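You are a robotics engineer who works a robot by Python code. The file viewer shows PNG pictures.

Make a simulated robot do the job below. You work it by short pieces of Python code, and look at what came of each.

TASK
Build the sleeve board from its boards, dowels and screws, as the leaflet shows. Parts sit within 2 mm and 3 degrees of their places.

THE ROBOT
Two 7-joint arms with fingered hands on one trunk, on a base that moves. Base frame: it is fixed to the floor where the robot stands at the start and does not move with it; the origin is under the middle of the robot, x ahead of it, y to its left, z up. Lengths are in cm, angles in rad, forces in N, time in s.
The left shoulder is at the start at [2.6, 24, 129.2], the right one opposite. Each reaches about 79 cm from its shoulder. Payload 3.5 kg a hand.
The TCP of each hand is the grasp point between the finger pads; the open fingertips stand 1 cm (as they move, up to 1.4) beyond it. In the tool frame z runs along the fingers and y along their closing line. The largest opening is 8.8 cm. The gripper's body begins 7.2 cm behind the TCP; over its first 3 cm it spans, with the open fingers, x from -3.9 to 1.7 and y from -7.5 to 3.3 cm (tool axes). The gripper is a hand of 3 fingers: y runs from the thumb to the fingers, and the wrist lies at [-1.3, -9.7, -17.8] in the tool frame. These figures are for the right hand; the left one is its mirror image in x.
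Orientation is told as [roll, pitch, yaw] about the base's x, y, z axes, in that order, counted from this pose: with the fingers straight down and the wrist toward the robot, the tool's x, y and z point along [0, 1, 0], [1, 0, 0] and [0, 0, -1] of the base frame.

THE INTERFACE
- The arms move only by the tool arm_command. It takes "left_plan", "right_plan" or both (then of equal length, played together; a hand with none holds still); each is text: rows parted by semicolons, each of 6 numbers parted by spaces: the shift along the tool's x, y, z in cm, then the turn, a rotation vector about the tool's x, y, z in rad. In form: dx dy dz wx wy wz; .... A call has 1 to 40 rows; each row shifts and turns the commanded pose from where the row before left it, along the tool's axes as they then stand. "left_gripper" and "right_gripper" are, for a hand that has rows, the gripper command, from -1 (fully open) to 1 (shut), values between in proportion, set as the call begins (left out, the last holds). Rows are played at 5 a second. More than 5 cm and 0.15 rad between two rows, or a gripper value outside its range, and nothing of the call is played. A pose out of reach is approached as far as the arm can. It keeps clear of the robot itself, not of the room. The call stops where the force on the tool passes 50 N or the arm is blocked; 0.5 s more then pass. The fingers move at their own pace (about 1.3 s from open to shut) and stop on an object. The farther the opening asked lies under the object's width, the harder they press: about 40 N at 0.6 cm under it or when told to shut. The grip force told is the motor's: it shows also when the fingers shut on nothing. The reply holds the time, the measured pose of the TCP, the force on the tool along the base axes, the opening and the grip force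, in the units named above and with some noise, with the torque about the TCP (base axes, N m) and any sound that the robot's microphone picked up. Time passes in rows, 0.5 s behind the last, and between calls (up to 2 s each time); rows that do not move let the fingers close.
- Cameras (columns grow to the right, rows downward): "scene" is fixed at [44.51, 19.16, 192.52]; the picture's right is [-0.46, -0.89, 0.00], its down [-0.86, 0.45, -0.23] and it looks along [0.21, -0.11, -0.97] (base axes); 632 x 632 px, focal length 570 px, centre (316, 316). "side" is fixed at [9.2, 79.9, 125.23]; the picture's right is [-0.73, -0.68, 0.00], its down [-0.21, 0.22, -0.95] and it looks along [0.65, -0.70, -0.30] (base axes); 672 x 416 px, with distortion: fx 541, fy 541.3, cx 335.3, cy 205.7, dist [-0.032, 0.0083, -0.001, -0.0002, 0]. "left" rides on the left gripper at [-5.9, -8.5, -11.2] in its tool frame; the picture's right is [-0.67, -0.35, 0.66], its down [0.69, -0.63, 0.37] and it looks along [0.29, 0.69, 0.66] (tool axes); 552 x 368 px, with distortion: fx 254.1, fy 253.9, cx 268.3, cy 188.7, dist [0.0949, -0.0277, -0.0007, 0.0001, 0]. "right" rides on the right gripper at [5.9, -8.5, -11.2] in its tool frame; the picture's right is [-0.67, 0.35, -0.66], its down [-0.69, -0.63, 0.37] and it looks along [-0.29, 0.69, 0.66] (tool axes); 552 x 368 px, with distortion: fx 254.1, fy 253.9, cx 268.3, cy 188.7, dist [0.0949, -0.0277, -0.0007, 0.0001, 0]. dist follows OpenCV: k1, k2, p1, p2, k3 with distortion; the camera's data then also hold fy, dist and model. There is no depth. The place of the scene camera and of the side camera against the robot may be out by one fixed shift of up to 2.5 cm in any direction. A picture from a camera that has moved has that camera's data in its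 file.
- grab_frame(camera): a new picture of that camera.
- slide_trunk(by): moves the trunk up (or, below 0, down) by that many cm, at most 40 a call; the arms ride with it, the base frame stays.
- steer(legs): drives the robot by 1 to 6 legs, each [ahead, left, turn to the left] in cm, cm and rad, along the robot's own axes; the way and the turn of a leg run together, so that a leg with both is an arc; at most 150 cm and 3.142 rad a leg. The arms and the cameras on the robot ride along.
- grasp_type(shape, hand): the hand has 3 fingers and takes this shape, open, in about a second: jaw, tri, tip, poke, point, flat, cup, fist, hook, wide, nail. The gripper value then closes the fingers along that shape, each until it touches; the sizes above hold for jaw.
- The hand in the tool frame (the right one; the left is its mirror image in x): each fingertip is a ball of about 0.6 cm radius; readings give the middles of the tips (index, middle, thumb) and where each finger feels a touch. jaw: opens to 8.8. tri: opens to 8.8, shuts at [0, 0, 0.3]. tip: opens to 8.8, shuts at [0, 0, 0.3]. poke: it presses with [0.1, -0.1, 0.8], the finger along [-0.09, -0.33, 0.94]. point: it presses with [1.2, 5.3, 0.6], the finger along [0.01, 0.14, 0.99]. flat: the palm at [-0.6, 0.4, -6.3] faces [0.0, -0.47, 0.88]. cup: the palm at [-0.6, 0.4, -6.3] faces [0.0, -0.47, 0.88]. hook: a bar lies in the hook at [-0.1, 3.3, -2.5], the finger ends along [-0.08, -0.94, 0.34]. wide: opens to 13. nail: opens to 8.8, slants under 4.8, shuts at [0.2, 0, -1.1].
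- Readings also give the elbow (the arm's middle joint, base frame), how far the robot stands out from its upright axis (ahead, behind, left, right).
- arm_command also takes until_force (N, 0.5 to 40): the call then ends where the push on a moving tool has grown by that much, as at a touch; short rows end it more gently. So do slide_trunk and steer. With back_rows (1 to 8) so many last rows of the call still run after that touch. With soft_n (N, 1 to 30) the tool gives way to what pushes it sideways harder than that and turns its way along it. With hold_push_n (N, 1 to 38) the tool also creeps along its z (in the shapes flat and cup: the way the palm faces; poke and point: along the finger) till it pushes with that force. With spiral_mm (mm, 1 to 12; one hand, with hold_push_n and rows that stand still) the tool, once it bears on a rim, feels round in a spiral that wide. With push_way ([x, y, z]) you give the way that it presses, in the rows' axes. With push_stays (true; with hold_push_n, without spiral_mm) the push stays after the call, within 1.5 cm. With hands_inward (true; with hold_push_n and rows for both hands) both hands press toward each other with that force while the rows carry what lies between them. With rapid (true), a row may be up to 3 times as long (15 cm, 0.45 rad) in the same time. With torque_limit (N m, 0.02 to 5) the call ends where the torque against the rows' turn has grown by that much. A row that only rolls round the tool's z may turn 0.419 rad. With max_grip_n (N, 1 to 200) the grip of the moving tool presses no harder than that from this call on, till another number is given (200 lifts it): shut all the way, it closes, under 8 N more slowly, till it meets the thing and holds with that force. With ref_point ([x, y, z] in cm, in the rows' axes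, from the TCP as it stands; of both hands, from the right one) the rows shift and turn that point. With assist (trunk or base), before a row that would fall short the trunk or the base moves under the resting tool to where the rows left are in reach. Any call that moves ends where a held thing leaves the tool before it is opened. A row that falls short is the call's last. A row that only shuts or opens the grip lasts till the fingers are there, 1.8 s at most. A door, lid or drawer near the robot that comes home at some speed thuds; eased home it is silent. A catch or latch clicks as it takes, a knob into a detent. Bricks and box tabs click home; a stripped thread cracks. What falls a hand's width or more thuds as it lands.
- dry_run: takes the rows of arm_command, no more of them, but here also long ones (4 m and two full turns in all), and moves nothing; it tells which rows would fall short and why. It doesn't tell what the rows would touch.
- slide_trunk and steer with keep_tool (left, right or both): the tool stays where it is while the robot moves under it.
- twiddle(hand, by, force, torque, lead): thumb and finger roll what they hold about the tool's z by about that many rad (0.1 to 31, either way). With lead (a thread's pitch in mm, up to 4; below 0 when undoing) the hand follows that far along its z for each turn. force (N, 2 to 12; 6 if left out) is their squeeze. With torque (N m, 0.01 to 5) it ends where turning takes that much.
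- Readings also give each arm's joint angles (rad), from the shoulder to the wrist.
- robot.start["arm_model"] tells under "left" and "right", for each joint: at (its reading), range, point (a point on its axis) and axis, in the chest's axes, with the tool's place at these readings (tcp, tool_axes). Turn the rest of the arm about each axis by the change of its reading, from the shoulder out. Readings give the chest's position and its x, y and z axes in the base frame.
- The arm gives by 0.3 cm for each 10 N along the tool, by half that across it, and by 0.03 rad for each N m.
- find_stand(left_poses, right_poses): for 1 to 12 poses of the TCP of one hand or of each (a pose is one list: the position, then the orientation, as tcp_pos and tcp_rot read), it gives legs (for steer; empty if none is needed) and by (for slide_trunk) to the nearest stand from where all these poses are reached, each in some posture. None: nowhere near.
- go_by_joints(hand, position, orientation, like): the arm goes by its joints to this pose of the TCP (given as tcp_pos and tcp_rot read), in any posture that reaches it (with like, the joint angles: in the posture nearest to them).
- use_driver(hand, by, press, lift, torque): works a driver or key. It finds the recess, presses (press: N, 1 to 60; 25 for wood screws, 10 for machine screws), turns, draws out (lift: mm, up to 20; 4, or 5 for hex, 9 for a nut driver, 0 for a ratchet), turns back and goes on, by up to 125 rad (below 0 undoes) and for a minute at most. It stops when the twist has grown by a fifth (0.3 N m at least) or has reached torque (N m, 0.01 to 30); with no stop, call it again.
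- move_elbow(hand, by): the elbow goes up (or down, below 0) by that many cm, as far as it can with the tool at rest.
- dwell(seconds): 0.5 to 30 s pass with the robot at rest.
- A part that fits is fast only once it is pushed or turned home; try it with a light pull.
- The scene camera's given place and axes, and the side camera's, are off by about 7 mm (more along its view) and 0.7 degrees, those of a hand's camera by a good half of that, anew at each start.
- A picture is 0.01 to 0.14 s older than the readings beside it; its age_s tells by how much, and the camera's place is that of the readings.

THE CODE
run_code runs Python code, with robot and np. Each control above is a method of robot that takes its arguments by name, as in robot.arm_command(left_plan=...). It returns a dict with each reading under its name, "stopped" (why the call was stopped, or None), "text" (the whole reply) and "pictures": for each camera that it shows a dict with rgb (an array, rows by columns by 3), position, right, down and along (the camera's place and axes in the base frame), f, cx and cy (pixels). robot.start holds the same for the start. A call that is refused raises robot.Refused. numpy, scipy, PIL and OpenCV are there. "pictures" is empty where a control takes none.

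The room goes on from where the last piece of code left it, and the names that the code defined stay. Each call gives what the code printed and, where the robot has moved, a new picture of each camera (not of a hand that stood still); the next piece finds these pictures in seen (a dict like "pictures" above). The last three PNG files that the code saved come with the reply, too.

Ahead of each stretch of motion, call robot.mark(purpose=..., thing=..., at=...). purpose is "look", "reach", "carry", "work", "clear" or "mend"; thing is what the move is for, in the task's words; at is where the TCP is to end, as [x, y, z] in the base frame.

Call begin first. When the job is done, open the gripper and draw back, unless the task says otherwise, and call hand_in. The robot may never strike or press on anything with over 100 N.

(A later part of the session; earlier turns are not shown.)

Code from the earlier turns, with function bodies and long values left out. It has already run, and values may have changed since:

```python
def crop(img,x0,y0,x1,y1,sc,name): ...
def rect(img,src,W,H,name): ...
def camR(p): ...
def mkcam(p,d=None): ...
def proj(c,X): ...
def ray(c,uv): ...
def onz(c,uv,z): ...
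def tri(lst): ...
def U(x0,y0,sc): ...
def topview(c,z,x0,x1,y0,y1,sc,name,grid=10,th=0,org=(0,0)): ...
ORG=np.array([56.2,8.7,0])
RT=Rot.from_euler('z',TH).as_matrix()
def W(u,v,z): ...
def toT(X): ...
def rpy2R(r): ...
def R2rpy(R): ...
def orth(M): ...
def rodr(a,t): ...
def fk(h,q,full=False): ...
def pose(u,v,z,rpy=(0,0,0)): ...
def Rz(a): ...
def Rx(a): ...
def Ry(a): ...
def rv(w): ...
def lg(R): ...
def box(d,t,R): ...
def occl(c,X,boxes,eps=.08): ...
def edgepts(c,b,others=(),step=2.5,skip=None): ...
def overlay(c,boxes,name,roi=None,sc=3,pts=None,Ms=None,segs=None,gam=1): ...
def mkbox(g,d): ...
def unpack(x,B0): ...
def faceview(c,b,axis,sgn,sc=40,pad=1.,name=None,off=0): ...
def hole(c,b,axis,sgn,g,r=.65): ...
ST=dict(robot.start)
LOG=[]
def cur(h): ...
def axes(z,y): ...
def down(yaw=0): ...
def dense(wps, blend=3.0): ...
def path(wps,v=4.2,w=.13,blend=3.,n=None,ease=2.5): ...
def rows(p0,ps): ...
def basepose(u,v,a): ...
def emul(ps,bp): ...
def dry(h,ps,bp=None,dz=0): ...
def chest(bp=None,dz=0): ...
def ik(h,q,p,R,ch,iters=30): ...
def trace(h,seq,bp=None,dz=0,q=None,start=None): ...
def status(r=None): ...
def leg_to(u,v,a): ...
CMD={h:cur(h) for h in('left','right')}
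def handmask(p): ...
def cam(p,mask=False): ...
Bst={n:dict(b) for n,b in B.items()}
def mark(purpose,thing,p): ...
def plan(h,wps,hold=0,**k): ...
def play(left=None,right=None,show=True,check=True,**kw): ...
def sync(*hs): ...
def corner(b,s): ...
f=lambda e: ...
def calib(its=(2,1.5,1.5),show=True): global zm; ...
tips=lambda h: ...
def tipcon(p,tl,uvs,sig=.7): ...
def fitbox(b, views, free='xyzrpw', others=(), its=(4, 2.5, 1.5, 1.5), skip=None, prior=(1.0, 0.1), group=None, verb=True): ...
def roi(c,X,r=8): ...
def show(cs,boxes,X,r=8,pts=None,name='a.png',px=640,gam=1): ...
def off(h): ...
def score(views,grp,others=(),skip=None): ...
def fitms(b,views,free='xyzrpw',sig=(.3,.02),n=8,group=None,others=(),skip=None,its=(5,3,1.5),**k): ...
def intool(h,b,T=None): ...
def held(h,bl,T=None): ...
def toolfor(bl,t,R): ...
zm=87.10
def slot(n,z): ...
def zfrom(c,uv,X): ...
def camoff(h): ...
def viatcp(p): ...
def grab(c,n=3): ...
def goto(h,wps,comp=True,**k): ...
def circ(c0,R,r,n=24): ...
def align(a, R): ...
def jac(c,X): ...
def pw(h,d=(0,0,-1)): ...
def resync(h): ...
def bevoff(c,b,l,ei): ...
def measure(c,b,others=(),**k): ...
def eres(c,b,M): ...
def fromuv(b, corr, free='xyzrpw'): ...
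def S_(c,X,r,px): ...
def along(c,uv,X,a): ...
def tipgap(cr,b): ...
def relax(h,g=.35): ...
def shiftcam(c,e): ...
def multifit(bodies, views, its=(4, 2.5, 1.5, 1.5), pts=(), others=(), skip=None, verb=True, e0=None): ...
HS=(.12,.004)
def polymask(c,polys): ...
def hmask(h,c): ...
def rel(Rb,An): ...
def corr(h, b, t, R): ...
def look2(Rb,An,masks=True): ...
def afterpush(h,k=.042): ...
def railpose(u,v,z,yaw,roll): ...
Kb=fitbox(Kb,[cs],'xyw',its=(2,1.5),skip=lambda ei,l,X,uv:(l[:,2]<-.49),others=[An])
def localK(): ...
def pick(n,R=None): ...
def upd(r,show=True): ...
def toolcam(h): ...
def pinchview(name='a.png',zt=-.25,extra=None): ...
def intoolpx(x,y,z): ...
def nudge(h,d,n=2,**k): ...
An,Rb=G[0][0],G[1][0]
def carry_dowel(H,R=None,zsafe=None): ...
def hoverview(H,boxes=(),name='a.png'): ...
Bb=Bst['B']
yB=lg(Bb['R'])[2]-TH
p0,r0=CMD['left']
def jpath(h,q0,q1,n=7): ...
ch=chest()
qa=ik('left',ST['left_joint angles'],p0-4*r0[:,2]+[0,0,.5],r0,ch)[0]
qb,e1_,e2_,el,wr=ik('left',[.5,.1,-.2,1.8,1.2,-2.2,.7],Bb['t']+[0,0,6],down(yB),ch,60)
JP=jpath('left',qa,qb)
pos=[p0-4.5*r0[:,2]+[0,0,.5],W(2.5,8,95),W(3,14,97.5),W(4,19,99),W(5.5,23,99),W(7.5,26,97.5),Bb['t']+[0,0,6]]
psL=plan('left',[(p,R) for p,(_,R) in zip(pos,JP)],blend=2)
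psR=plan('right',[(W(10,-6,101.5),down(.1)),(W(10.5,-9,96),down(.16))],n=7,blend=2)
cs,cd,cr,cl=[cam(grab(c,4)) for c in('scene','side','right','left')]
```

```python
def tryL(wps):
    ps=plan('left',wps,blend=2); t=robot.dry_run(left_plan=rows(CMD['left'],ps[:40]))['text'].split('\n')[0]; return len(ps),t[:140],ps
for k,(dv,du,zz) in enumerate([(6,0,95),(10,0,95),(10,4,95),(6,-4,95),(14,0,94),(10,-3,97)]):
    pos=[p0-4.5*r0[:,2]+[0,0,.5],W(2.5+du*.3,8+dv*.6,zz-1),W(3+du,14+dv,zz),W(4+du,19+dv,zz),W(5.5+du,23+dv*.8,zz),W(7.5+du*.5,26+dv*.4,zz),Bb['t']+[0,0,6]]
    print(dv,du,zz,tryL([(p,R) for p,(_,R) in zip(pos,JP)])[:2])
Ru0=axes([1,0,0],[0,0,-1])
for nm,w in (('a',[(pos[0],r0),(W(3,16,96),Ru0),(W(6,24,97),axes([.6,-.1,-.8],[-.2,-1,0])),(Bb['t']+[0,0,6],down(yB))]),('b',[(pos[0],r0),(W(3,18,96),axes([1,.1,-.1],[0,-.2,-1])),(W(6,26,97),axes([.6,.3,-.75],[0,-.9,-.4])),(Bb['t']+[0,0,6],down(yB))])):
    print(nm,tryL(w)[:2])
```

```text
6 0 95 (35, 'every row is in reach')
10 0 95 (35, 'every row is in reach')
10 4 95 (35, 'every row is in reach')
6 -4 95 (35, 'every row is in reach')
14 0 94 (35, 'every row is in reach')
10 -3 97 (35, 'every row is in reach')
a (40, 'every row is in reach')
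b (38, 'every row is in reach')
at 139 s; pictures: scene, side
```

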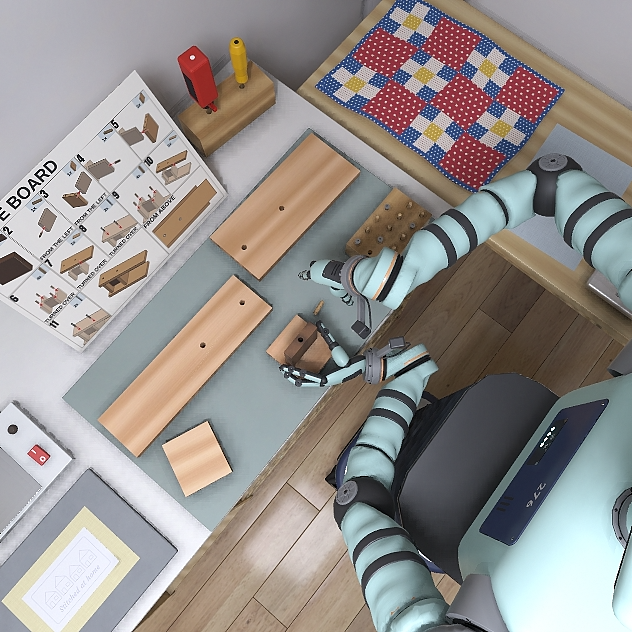

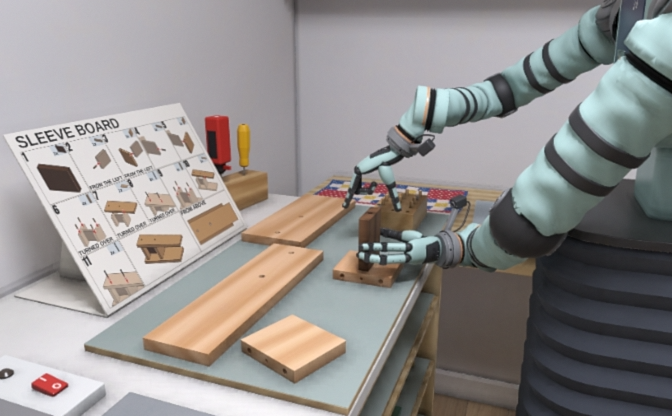

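```python
def handpts(h,T,w=8.8):
    y=w/2+.6; zt=.25 if w<9.5 else -(w-9.5)*.42
    P=[(.5,y,zt,.65),(-.9,y,zt,.65),(0,-y,zt,.65),(.5,max(y+.1,2.4),-2.2,.9),(-.9,max(y+.1,2.4),-2.2,.9),(.5,max(y*.8,2.6),-4.5,.9),(-.9,max(y*.8,2.6),-4.5,.9),(0,-max(y*.95,1.8),-2.2,.8),(.1,-max(y*.85,2.8),-5,1.2),(.3,-3.8,-8,1.7),(-.2,2,-7.2,1.6),(-.5,-.5,-9,2.2),(-1.2,-4,-11,2.9),(-1.3,-6.4,-13.4,4),(-1.3,-9.7,-17.8,4.6),(5.9,-8.5,-11.2,2.1)]
    P=np.array(P); P[:,0]*=1 if h=='right' else -1
    return T[0]+P[:,:3]@T[1].T,P[:,3]
def bdist(X,b):
    q=np.abs((X-b['t'])@b['R'])-b['d']/2; return np.linalg.norm(np.maximum(q,0),axis=1)+np.minimum(q.max(1),0)
TABLE=box([58,130,80],W(29,25,zm-40),RT)
def clear(h,ps,boxes,w=8.8,skip=0):
    out={}
    for n,b in boxes.items():
        best=(99,)
        for i,T in enumerate(ps):
            X,r_=handpts(h,T,w); d=(bdist(X,b)-r_)[skip:]; j=int(np.argmin(d))
            if d[j]<best[0]: best=(round(float(d[j]),1),'row',i,'pt',j+skip)
        out[n]=best
    print(h,out)
G,Cs=multifit([(An,[An],[.3,.3,.02,.004,.004,.03]),(Rb,[Rb],[.3,.3,.03,.006,.006,.03])],[dict(cr,sig=HS,mask=hmask('right',cr)),cd,cs],its=(4,2.5,1.5)); An,Rb=G[0][0],G[1][0]; print(RT.T@An['R'],RT.T@Rb['R'])
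dv,du,zz=8,0,97.5
pos=[p0-4.5*r0[:,2]+[0,0,.5],W(2.5,8+dv*.6,zz-1),W(3,14+dv,zz),W(4,19+dv,zz),W(5.5,23+dv*.8,zz),W(7.5,26+dv*.4,zz-.5),Bb['t']+[0,0,6]]
n_,t_,psL=tryL([(p,R) for p,(_,R) in zip(pos,JP)]); print(t_)
clear('left',psL[2:],dict(R=Rb,A=An,B=Bb,T=Bst['T'],tab=TABLE))
e1=onz(cs,[(260+503/8,270+243/8),(260+437/8,270+360/8)],zm+.4); e2=onz(Cs[0],[(495/2.5,635/2.5),(422/2.5,572/2.5)],zm+.4); print(toT(e1),toT(e2),np.linalg.norm(e1[0]-e1[1]))
Dm=(e1.mean(0)+e2.mean(0))/2; dd=toT(e1[1]+e2[1]-e1[0]-e2[0]+ORG); yD=np.arctan2(-dd[0],dd[1]); print(toT(Dm),yD)
psR=plan('right',[(Dm+[0,0,1.6],down(yD))],n=9)
clear('right',psR+[(Dm+[0,0,-1],down(yD))],dict(R=Rb,A=An,K=Kb),w=1.8)
```

```text
body 0 [ 7.622  1.131 88.007] moved [ 0.058  0.067 -0.006  0.     0.003 -0.002]
 body 1 [ 7.647  1.135 93.444] moved [ 0.038  0.161  0.013  0.003 -0.006  0.004]
 view 0 [ 0.093  0.08  -0.038 -0.002  0.002  0.   ] [(0, 0, 37, 0.31), (1, 0, 234, 0.09)]
 view 1 [ 0.001  0.001  0.002  0.     0.    -0.   ] [(0, 0, 115, 0.11), (1, 0, 100, 0.16)]
 view 2 [-0.013 -0.014  0.003 -0.     0.    -0.   ] [(0, 0, 37, 0.18), (1, 0, 114, 0.15)]
[[ 1.     0.011  0.002]
 [ 0.011 -1.    -0.002]
 [ 0.002  0.003 -1.   ]] [[ 0.001 -0.001 -1.   ]
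 [-0.004 -1.     0.001]
 [-1.     0.004 -0.001]]
every row is in reach
left {'R': (2.3, 'row', 2, 'pt', 2), 'A': (4.0, 'row', 0, 'pt', 1), 'B': (3.3, 'row', 15, 'pt', 1), 'T': (5.2, 'row', 32, 'pt', 1), 'tab': (4.6, 'row', 0, 'pt', 4)}
[[10.743 -8.858 87.513]
 [10.152 -5.633 87.513]] [[10.667 -8.87  87.513]
 [10.275 -5.882 87.513]] 3.279140499605295
[10.459 -7.311 87.513] 0.15704519098894104
right {'R': (3.5, 'row', 8, 'pt', 11), 'A': (2.2, 'row', 9, 'pt', 3), 'K': (8.4, 'row', 9, 'pt', 13)}
at 139 s; pictures: scene, side
```

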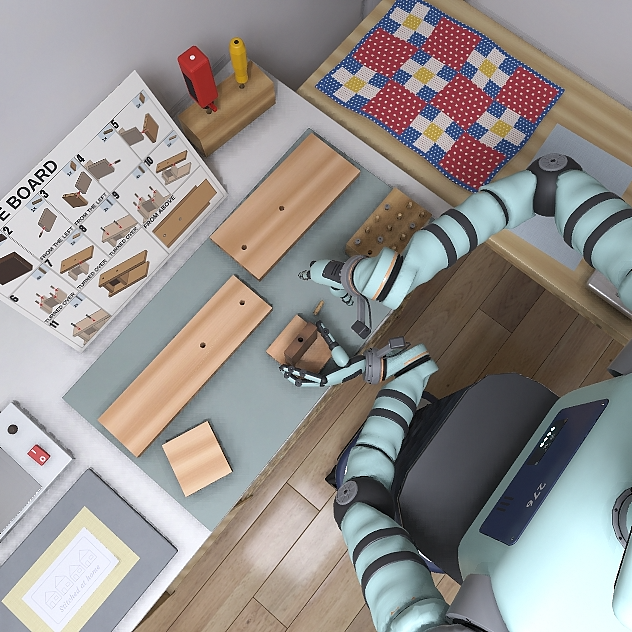

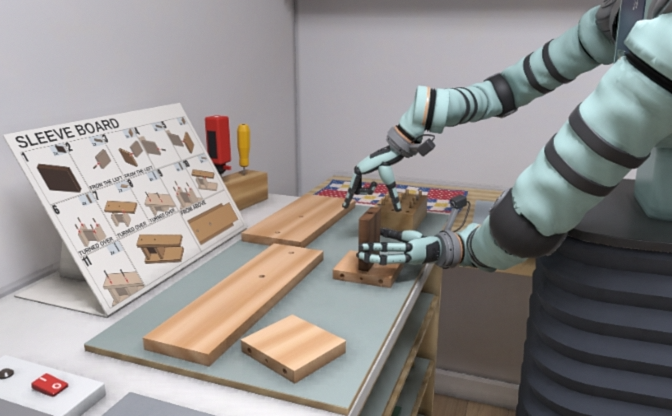

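```python
mark('reach','second post',Bb['t'])
r=play(left=psL,right=[CMD['right']]*22+psR,right_gripper=.59); relax('left'); relax('right'); print(ST['right_fingertips'],ST['left_joint angles'])
cs,cd,cr=[cam(grab(c,4)) for c in('scene','side','right')]
overlay(cr,[An,Rb],'a.png',roi=(190,150,350,310),sc=6,gam=.8,pts=np.r_[tips('right'),e1,e2]); show([cs,cd],[],Dm,5,name='b.png',pts=np.r_[tips('right'),e1])
```

```text
L [ 9.757 27.907 93.93 ] dcmd [ 0.103 -0.083 -0.083] [-0.002 -0.004 -0.001] F [ 0.6 -0.3 -0.4] M [-0.01  0.    0.01] w 8.8 0.0
R [10.411 -7.306 89.09 ] dcmd [-0.048  0.005 -0.023] [-0.001 -0.001 -0.   ] F [ 0.  -0.2 -0.1] M [-0.02 -0.01  0.  ] w 1.82 0.0
  > left joints allow a turn about the tool's z of: [4.363, -1.047]
  > right joints allow a turn about the tool's z of: [1.396, -0.873]
[[0.18, 1.5, -0.99], [-0.72, -0.32, -3.97], [0.3, -1.55, -1.13]] [0.194, 0.215, 0.197, 1.881, 1.052, -1.796, 0.141]
at 147 s; pictures: scene, right, left, side, a.png, b.png
```

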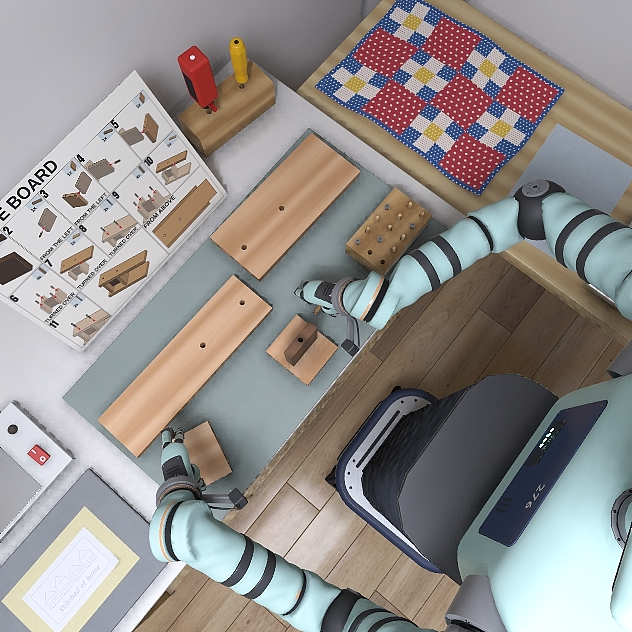

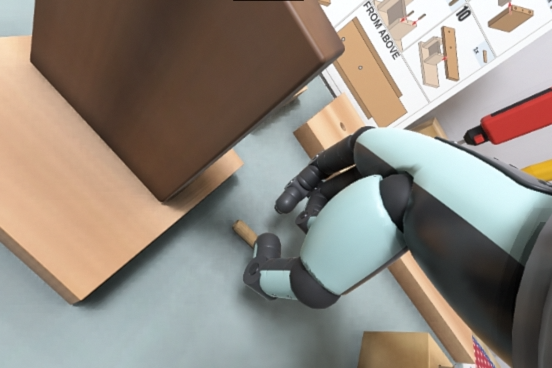

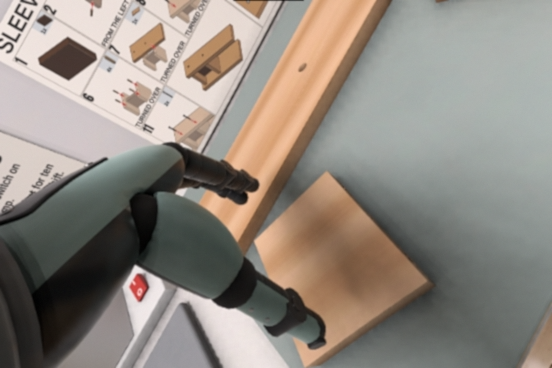

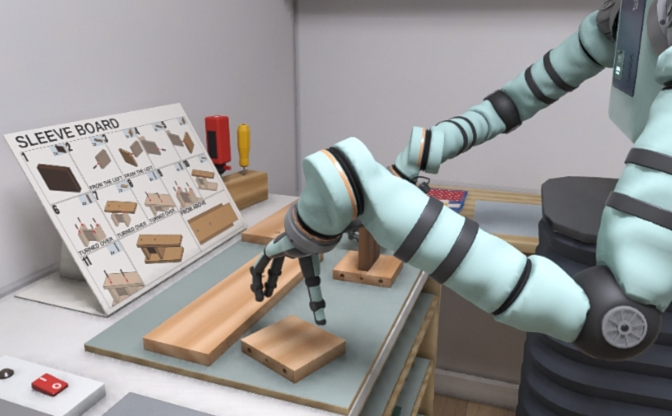

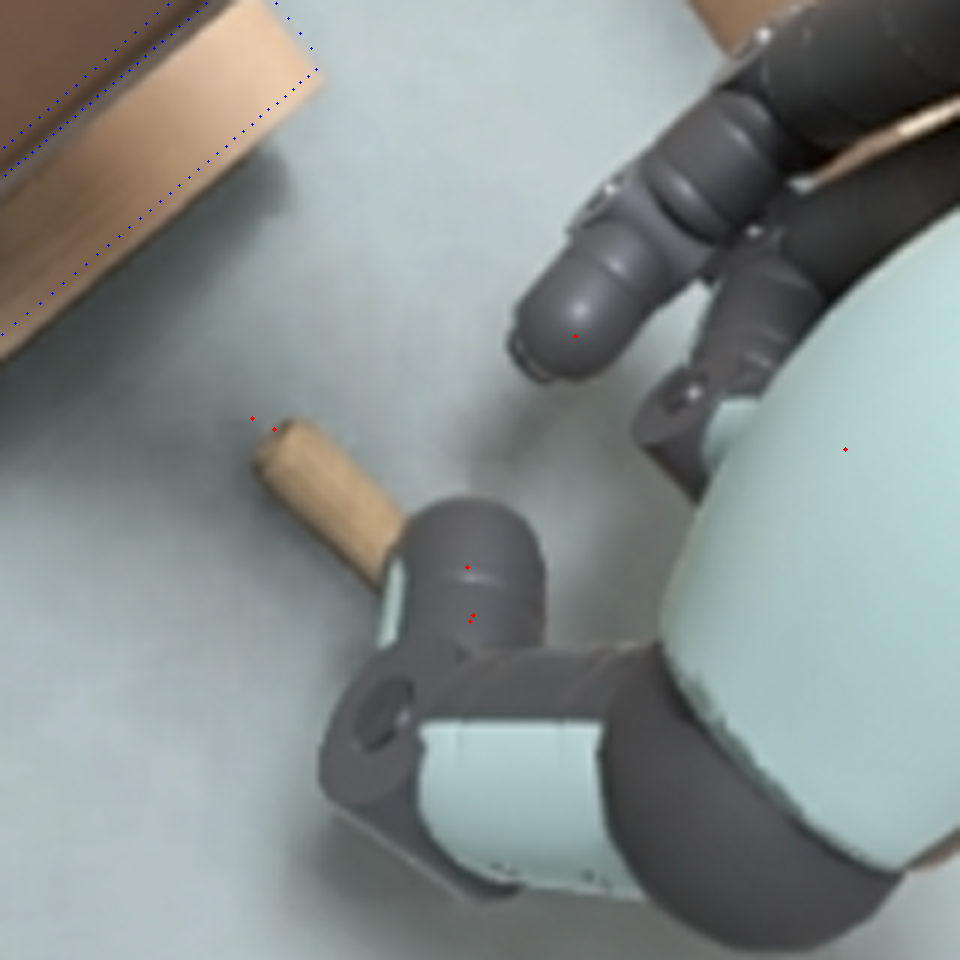

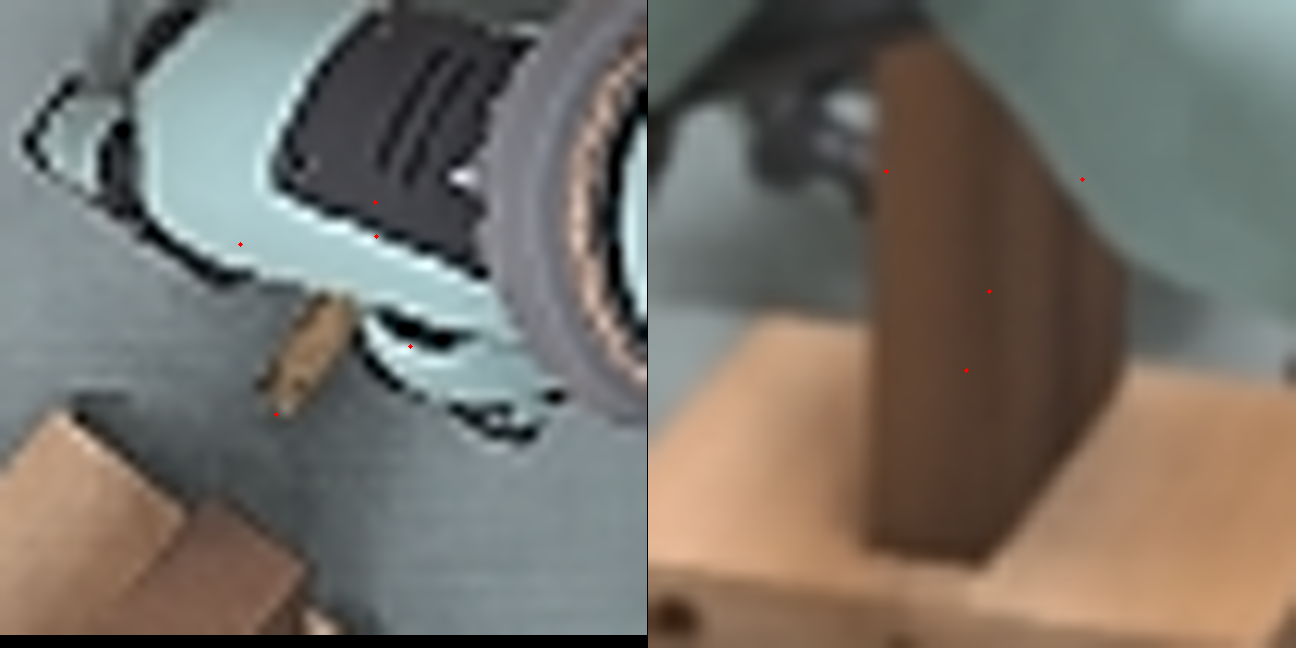

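```python
import inspect
status()
```

```text
L [ 9.757 27.907 93.93 ] dcmd [ 0.067 -0.054 -0.054] [-0.001 -0.002 -0.   ] F [ 0.6 -0.3 -0.4] M [-0.01  0.    0.01] w 8.8 0.0
R [10.411 -7.306 89.09 ] dcmd [-0.031  0.003 -0.015] [-0.001 -0.001 -0.   ] F [ 0.  -0.2 -0.1] M [-0.02 -0.01  0.  ] w 1.82 0.0
at 147 s; pictures: none, as the robot has not moved
```

```python
from PIL import Image
cr=grab('right',3); cs_=grab('scene',3); cd=grab('side',3)
print(type(cr), cr.keys())
Image.fromarray(np.clip(cr['rgb'],0,255).astype(np.uint8)).resize((1104,736),Image.BICUBIC).save('a.png')
Image.fromarray(np.clip(cs_['rgb'],0,255).astype(np.uint8)).resize((1264,1264),Image.BICUBIC).save('b.png')
Image.fromarray(np.clip(cd['rgb'],0,255).astype(np.uint8)).resize((1344,832),Image.BICUBIC).save('c.png')
print(ST.keys())
print(tips('right') if 'right' in CMD else tips('R'))
print(CMD.keys())
```

```text
<class 'dict'> dict_keys(['position', 'right', 'down', 'along', 'f', 'cx', 'cy', 'fy', 'dist', 'model', 'age_s', 'rgb', 'cam', 'sd', 'tcp', 'given'])
dict_keys(['stopped', 'text', 'clock', 'left_tcp_pos', 'left_tcp_rot', 'left_contact_force', 'left_ft_torque', 'left_grip_width', 'left_gripper_force', 'left_shape', 'left_fingertips', 'left_joint angles', 'left_elbow', 'right_tcp_pos', 'right_tcp_rot', 'right_contact_force', 'right_ft_torque', 'right_grip_width', 'right_gripper_force', 'right_shape', 'right_fingertips', 'right_joint angles', 'right_elbow', 'trunk travel left (down, up)', 'robot x, y, heading', 'stands out', 'chest position', 'chest axes', 'pictures', 'arm_model', 'pics', "left joints allow a turn about the tool's z of", 'stopped in row 11 (left hand)', "right joints allow a turn about the tool's z of", 'stopped in row 6 (left hand)', 'stopped in row 7 (right hand)', 'stopped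 in row 9 (right hand)', 'stopped in row 4 (right hand)', 'stopped in row 8 (right hand)', 'heard', 'stopped in row 14 (right hand)'])
[[69.815  6.998 90.081]
 [68.745  5.271 93.06 ]
 [67.165  5.483 90.218]]
dict_keys(['left', 'right'])
at 147 s; pictures: a.png, b.png, c.png
```

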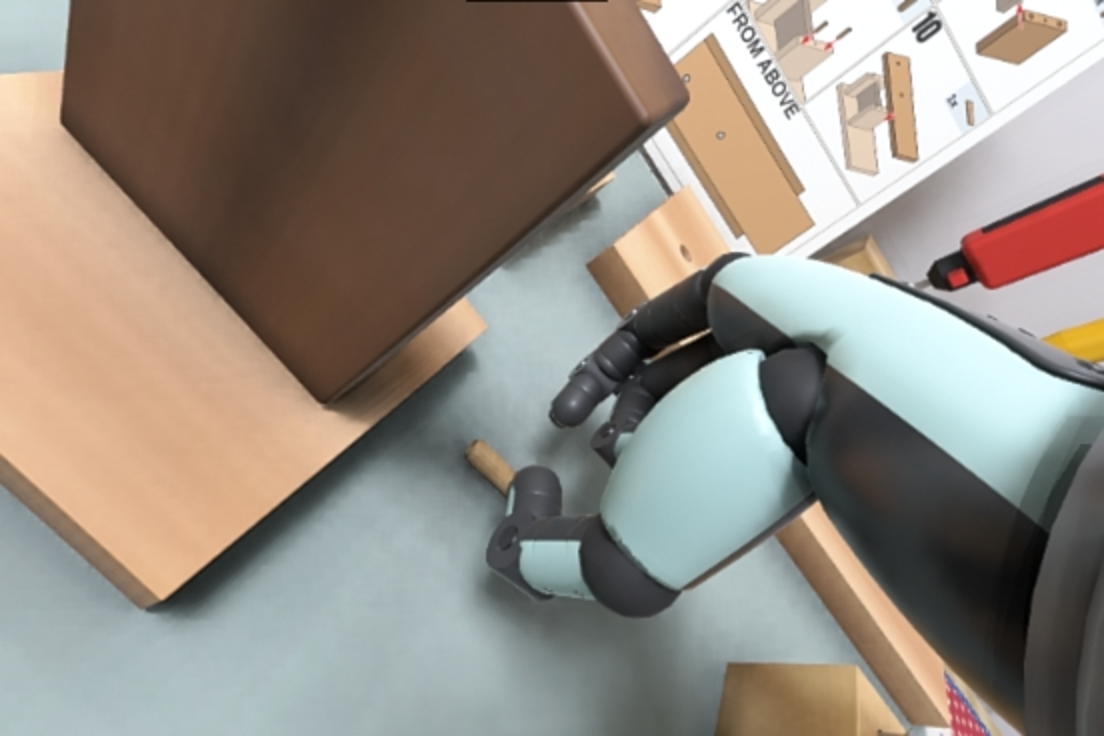

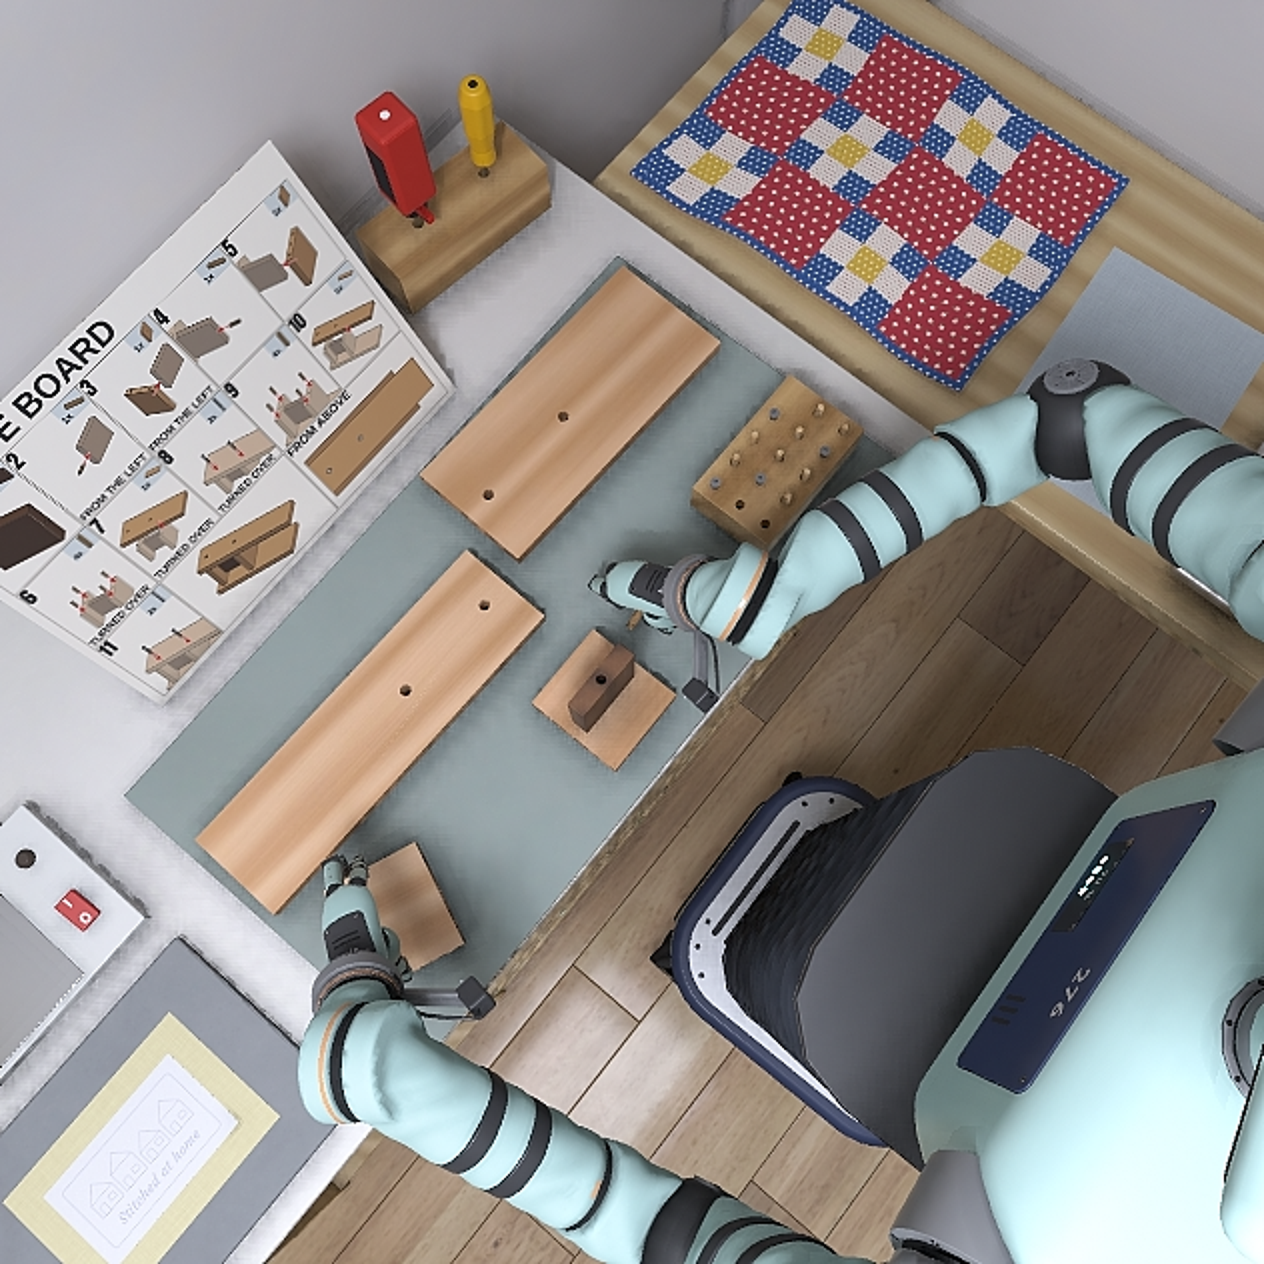

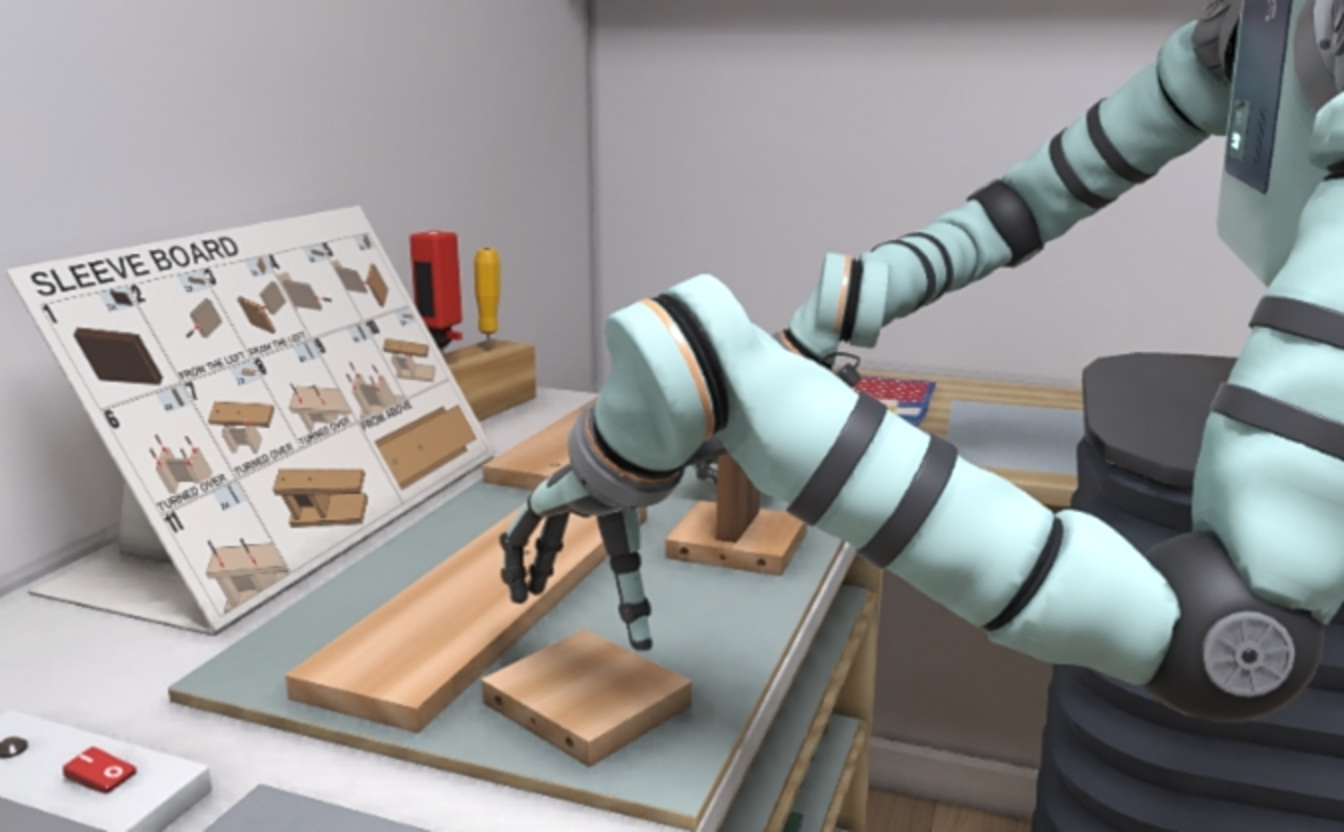

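```python
import dis
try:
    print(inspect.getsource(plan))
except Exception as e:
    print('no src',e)
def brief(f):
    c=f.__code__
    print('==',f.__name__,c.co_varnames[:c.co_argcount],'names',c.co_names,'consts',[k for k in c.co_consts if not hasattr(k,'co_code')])
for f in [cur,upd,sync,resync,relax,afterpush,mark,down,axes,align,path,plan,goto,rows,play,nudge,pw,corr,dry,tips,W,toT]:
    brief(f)
print(down(0)); print(cur('right')); print(CMD['right'])
```

```text
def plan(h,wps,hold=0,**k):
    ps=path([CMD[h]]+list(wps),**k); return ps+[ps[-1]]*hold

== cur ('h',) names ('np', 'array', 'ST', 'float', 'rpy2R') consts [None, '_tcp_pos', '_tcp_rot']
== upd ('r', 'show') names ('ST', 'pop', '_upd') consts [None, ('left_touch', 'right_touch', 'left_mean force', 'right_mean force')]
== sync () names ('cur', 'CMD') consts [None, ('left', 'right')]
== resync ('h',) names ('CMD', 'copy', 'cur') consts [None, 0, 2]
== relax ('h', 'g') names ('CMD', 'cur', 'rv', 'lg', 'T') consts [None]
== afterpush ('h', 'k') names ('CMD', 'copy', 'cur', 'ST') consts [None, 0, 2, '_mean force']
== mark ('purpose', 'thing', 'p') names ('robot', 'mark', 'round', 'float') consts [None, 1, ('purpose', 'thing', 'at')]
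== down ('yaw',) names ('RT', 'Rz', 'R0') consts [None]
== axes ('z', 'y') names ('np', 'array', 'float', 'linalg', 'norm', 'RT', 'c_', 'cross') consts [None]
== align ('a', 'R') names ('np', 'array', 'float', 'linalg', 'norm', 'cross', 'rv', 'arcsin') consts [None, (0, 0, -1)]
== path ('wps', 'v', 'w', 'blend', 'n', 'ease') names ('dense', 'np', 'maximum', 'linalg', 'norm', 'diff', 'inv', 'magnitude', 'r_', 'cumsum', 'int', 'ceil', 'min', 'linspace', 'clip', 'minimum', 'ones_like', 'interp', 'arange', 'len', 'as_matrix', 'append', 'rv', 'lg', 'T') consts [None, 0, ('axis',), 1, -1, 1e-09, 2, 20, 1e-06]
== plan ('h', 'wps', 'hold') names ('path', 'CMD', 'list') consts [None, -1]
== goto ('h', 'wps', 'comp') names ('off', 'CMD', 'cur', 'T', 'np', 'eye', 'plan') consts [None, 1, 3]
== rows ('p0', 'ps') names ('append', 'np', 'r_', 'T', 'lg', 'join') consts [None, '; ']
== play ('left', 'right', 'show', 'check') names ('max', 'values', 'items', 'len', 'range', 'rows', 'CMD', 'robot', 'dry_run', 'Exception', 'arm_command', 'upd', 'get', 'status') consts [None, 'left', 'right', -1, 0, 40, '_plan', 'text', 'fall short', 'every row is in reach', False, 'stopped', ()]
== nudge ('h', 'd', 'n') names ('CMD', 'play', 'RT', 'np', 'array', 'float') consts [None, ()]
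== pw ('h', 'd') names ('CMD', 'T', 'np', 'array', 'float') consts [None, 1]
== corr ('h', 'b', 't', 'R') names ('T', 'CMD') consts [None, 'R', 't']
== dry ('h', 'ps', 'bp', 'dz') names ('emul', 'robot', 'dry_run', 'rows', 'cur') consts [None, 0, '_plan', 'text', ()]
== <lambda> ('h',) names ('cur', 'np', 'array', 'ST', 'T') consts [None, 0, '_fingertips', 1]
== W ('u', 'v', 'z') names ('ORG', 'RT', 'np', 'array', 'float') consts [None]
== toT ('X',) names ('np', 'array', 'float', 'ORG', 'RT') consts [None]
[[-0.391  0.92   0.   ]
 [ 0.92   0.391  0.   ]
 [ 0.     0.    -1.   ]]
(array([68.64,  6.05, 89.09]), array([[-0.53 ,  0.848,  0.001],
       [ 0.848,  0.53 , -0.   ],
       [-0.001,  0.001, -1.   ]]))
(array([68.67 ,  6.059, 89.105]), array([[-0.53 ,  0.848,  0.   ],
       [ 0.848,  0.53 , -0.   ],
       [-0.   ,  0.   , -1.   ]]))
at 147 s; pictures: none, as the robot has not moved
```

```python
print(ST['right_fingertips'])
Hr=Rb['t']-Rb['R']@[4.5,0,0]; print(toT(Hr))
c=cam(cr); Dax=RT@Rz(yD)@[0,1,0]
Rdw=np.c_[np.cross(Dax,[0,0,1]),[0,0,1],Dax]
pp=np.r_[circ(Dm+1.5*Dax,Rdw,.4,16),circ(Dm-1.5*Dax,Rdw,.4,16),tips('right')]
show([c,cam(cs_)],[],Dm,3,pts=pp)
for a in (0,-.3,-.6,-.9):
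    R=RT@Rz(a)@RT.T@axes([0,1,0],[1,0,0])
    print(a); trace('right',[(W(10.4,-7.3,95),down(yD)),(Hr+[0,0,2.5]-R@[0,0,-1.1],R)])
```

```text
[[0.18, 1.5, -0.99], [-0.72, -0.32, -3.97], [0.3, -1.55, -1.13]]
[ 7.644  1.152 97.944]
0
[ 0.82  0.64 -1.1   1.89  0.88 -1.61  1.67] 0.00 0.000 elbow [ -9. -37. 113.] wrist [  1. -10. 113.]
[ 0.36  0.54 -0.9   1.69  0.64  0.11  1.47] 0.00 0.000 elbow [-20. -37. 104.] wrist [ -2. -16.  99.]
-0.3
[ 0.82  0.64 -1.1   1.89  0.88 -1.61  1.67] 0.00 0.000 elbow [ -9. -37. 113.] wrist [  1. -10. 113.]
[ 0.04  0.2  -0.61  1.77 -0.1  -0.12  1.9 ] 0.00 0.000 elbow [-30. -29.  99.] wrist [ -7. -12.  99.]
-0.6
[ 0.82  0.64 -1.1   1.89  0.88 -1.61  1.67] 0.00 0.000 elbow [ -9. -37. 113.] wrist [  1. -10. 113.]
[-0.16 -0.12 -0.51  1.77 -1.02 -0.17  2.49] 0.00 0.000 elbow [-36. -20.  99.] wrist [-10.  -7.  99.]
-0.9
[ 0.82  0.64 -1.1   1.89  0.88 -1.61  1.67] 0.00 0.000 elbow [ -9. -37. 113.] wrist [  1. -10. 113.]
[-0.11 -0.13 -0.68  1.69 -1.43 -0.71  3.  ] 0.53 0.163 elbow [-34. -19.  99.] wrist [-11.  -2.  99.]
at 147 s; pictures: a.png
```

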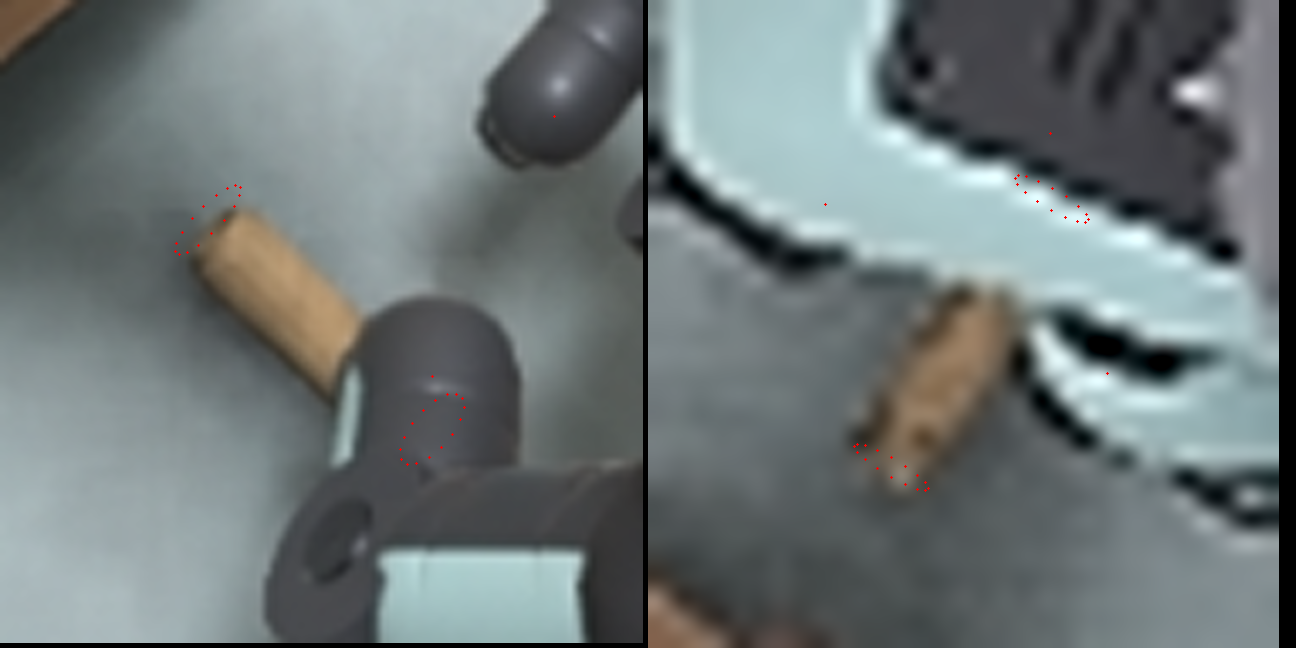

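```python
p0,r0=CMD['right']
mark('mend','dropped dowel',np.r_[p0[:2],86.7])
r=play(right=plan('right',[(np.r_[p0[:2],87.15],r0)],v=.8,ease=1.5),until_force=6)
assert not r['stopped']
r=play(right=[CMD['right']]*5,hold_push_n=3)
print(ST['right_fingertips'],ST.get('right_touch'),ST.get('right_mean force'))
```

```text
L [ 9.755 27.93  93.93 ] dcmd [ 0.065 -0.032 -0.054] [-0.001 -0.001 -0.002] F [0.2 0.4 0.2] M [-0.01  0.01  0.02] w 8.8 0.1
R [10.44 -7.34 87.24] dcmd [-0.002 -0.031  0.09 ] [-0.001 -0.001 -0.   ] F [ 0.   0.  -0.1] M [-0.02 -0.03  0.01] w 1.82 0.0
  > right joints allow a turn about the tool's z of: [1.571, -0.873]
L [ 9.733 27.928 93.94 ] dcmd [ 0.043 -0.033 -0.044] [-0.001 -0.001 -0.002] F [ 0.7 -0.5 -0.4] M [ 0.01 -0.03  0.  ] w 8.8 0.1
R [10.442 -7.286 86.68 ] dcmd [-0.001  0.023 -0.47 ] [ 0.001 -0.    -0.   ] F [0.1 0.9 2.4] M [ 0.02 -0.03 -0.02] w 1.85 0.0
  > right_touch: [[0.46, 1.2, -0.52], -, [-0.11, -1.24, -0.52]]
  > right joints allow a turn about the tool's z of: [1.571, -0.873]
[[0.24, 1.56, -1.14], [-0.72, -0.32, -3.97], [0.3, -1.55, -1.13]] [[0.46, 1.2, -0.52], None, [-0.11, -1.24, -0.52]] [0.08, -0.31, 0.51]
at 149 s; pictures: scene, right, side
```

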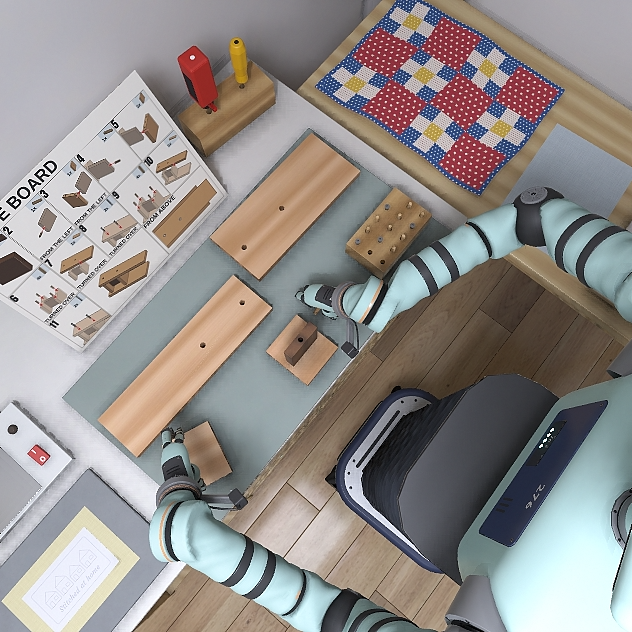

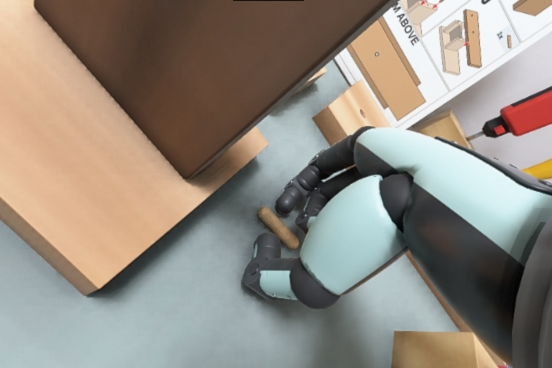

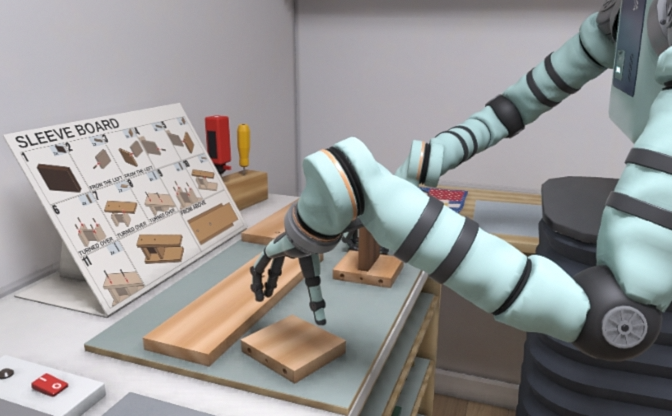

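```python
r=play(right=[CMD['right']]*6,right_gripper=1,max_grip_n=5,hold_push_n=3,show=True)
print(ST['right_fingertips'],ST.get('right_touch'),ST['right_grip_width'],ST['right_gripper_force'])
resync('right')
p0,r0=CMD['right']
if .3<ST['right_grip_width']<1.1:
    r=play(right=plan('right',[(p0+[0,0,3.2],r0)],v=.8,ease=1))
    print(ST['right_fingertips'],ST.get('right_touch'),ST['right_grip_width'],ST['right_gripper_force'])
cr=grab('right',3); overlay(cam(cr),[],'a.png',roi=(230,180,330,280),sc=8)
None
```

```text
L [ 9.765 27.926 93.93 ] dcmd [ 0.075 -0.035 -0.054] [-0.001 -0.001 -0.002] F [0.9 0.4 0.5] M [-0.01 -0.04  0.01] w 8.8 0.0
R [10.432 -7.282 86.66 ] dcmd [-0.01   0.027 -0.49 ] [ 0.001 -0.    -0.   ] F [ 1.6 -0.   2.7] M [ 0.01 -0.    0.03] w 0.36 5.0
  > right_touch: [[0.39, 0.35, -0.85], -, [0.21, -0.48, -1.0]]
  > right joints allow a turn about the tool's z of: [1.571, -0.873]
[[0.25, 0.54, -1.12], [-0.69, -0.25, -4.46], [0.16, -0.87, -1.2]] [[0.39, 0.35, -0.85], None, [0.21, -0.48, -1.0]] 0.36 5.0
L [ 9.755 27.93  93.93 ] dcmd [ 0.065 -0.032 -0.054] [-0.001 -0.001 -0.002] F [-0.1 -1.4  0.1] M [ 0.    0.   -0.02] w 8.8 0.0
R [10.327 -7.325 90.04 ] dcmd [-0.115 -0.016  0.18 ] [-0.001 -0.001 -0.   ] F [-0.  -0.5  0.9] M [-0.01 -0.02  0.03] w 0.24 4.3
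  > right_touch: [[0.24, 0.19, -0.82], -, [0.24, -0.52, -0.89]]
  > right joints allow a turn about the tool's z of: [1.396, -0.873]
[[0.33, 0.61, -1.05], [-0.69, -0.22, -4.78], [0.16, -0.87, -1.2]] [[0.24, 0.19, -0.82], None, [0.24, -0.52, -0.89]] 0.24 4.3
at 153 s; pictures: scene, right, side, a.png
```

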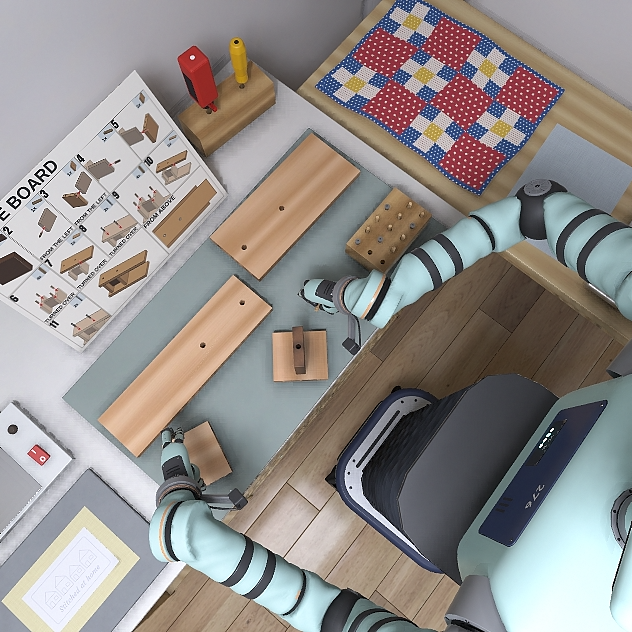

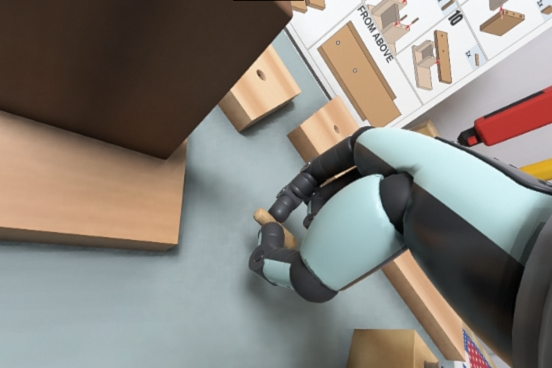

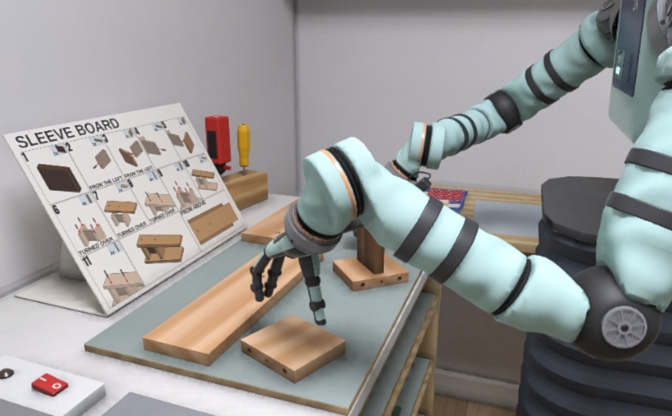

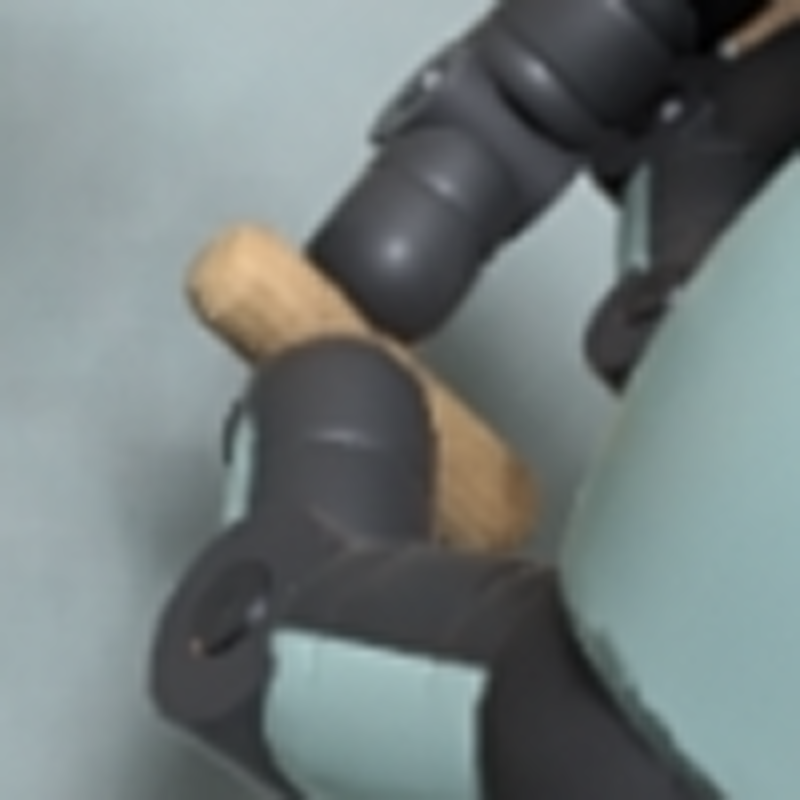

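```python
cs_=grab('scene',4); cd=grab('side',4); cr=grab('right',3)
S=cam(cs_); D=cam(cd); C=cam(cr)
print(An['d'],RT.T@An['R']); print(Rb['d'],RT.T@Rb['R'])
P=onz(S,[(272.5,331),(325,330),(327,378),(273.5,381)],zm+1.8); print(toT(P)); print(toT(P.mean(0)))
e=(P[1]-P[0]+P[2]-P[3])@RT; print(np.arctan2(e[1],e[0]))
overlay(S,[An,Rb,Bb,Bst['T'],Bst['F'],Kb],'a.png',roi=(60,110,460,510),sc=3)
for l in LOG[-4:]: print(l.get('heard'),l['clock'])
```

```text
[10.   9.   1.8] [[ 1.     0.011  0.002]
 [ 0.011 -1.    -0.002]
 [ 0.002  0.003 -1.   ]]
[9.  7.  1.8] [[ 0.001 -0.001 -1.   ]
 [-0.004 -1.     0.001]
 [-1.     0.004 -0.001]]
[[14.09   1.953 88.913]
 [ 6.621 -4.365 88.913]
 [ 0.708  2.378 88.913]
 [ 7.939  8.966 88.913]]
[ 7.339  2.233 88.913]
-2.4210558013966046
None 147.8
None 149.0
None 150.7
None 152.5
at 153 s; pictures: a.png
```

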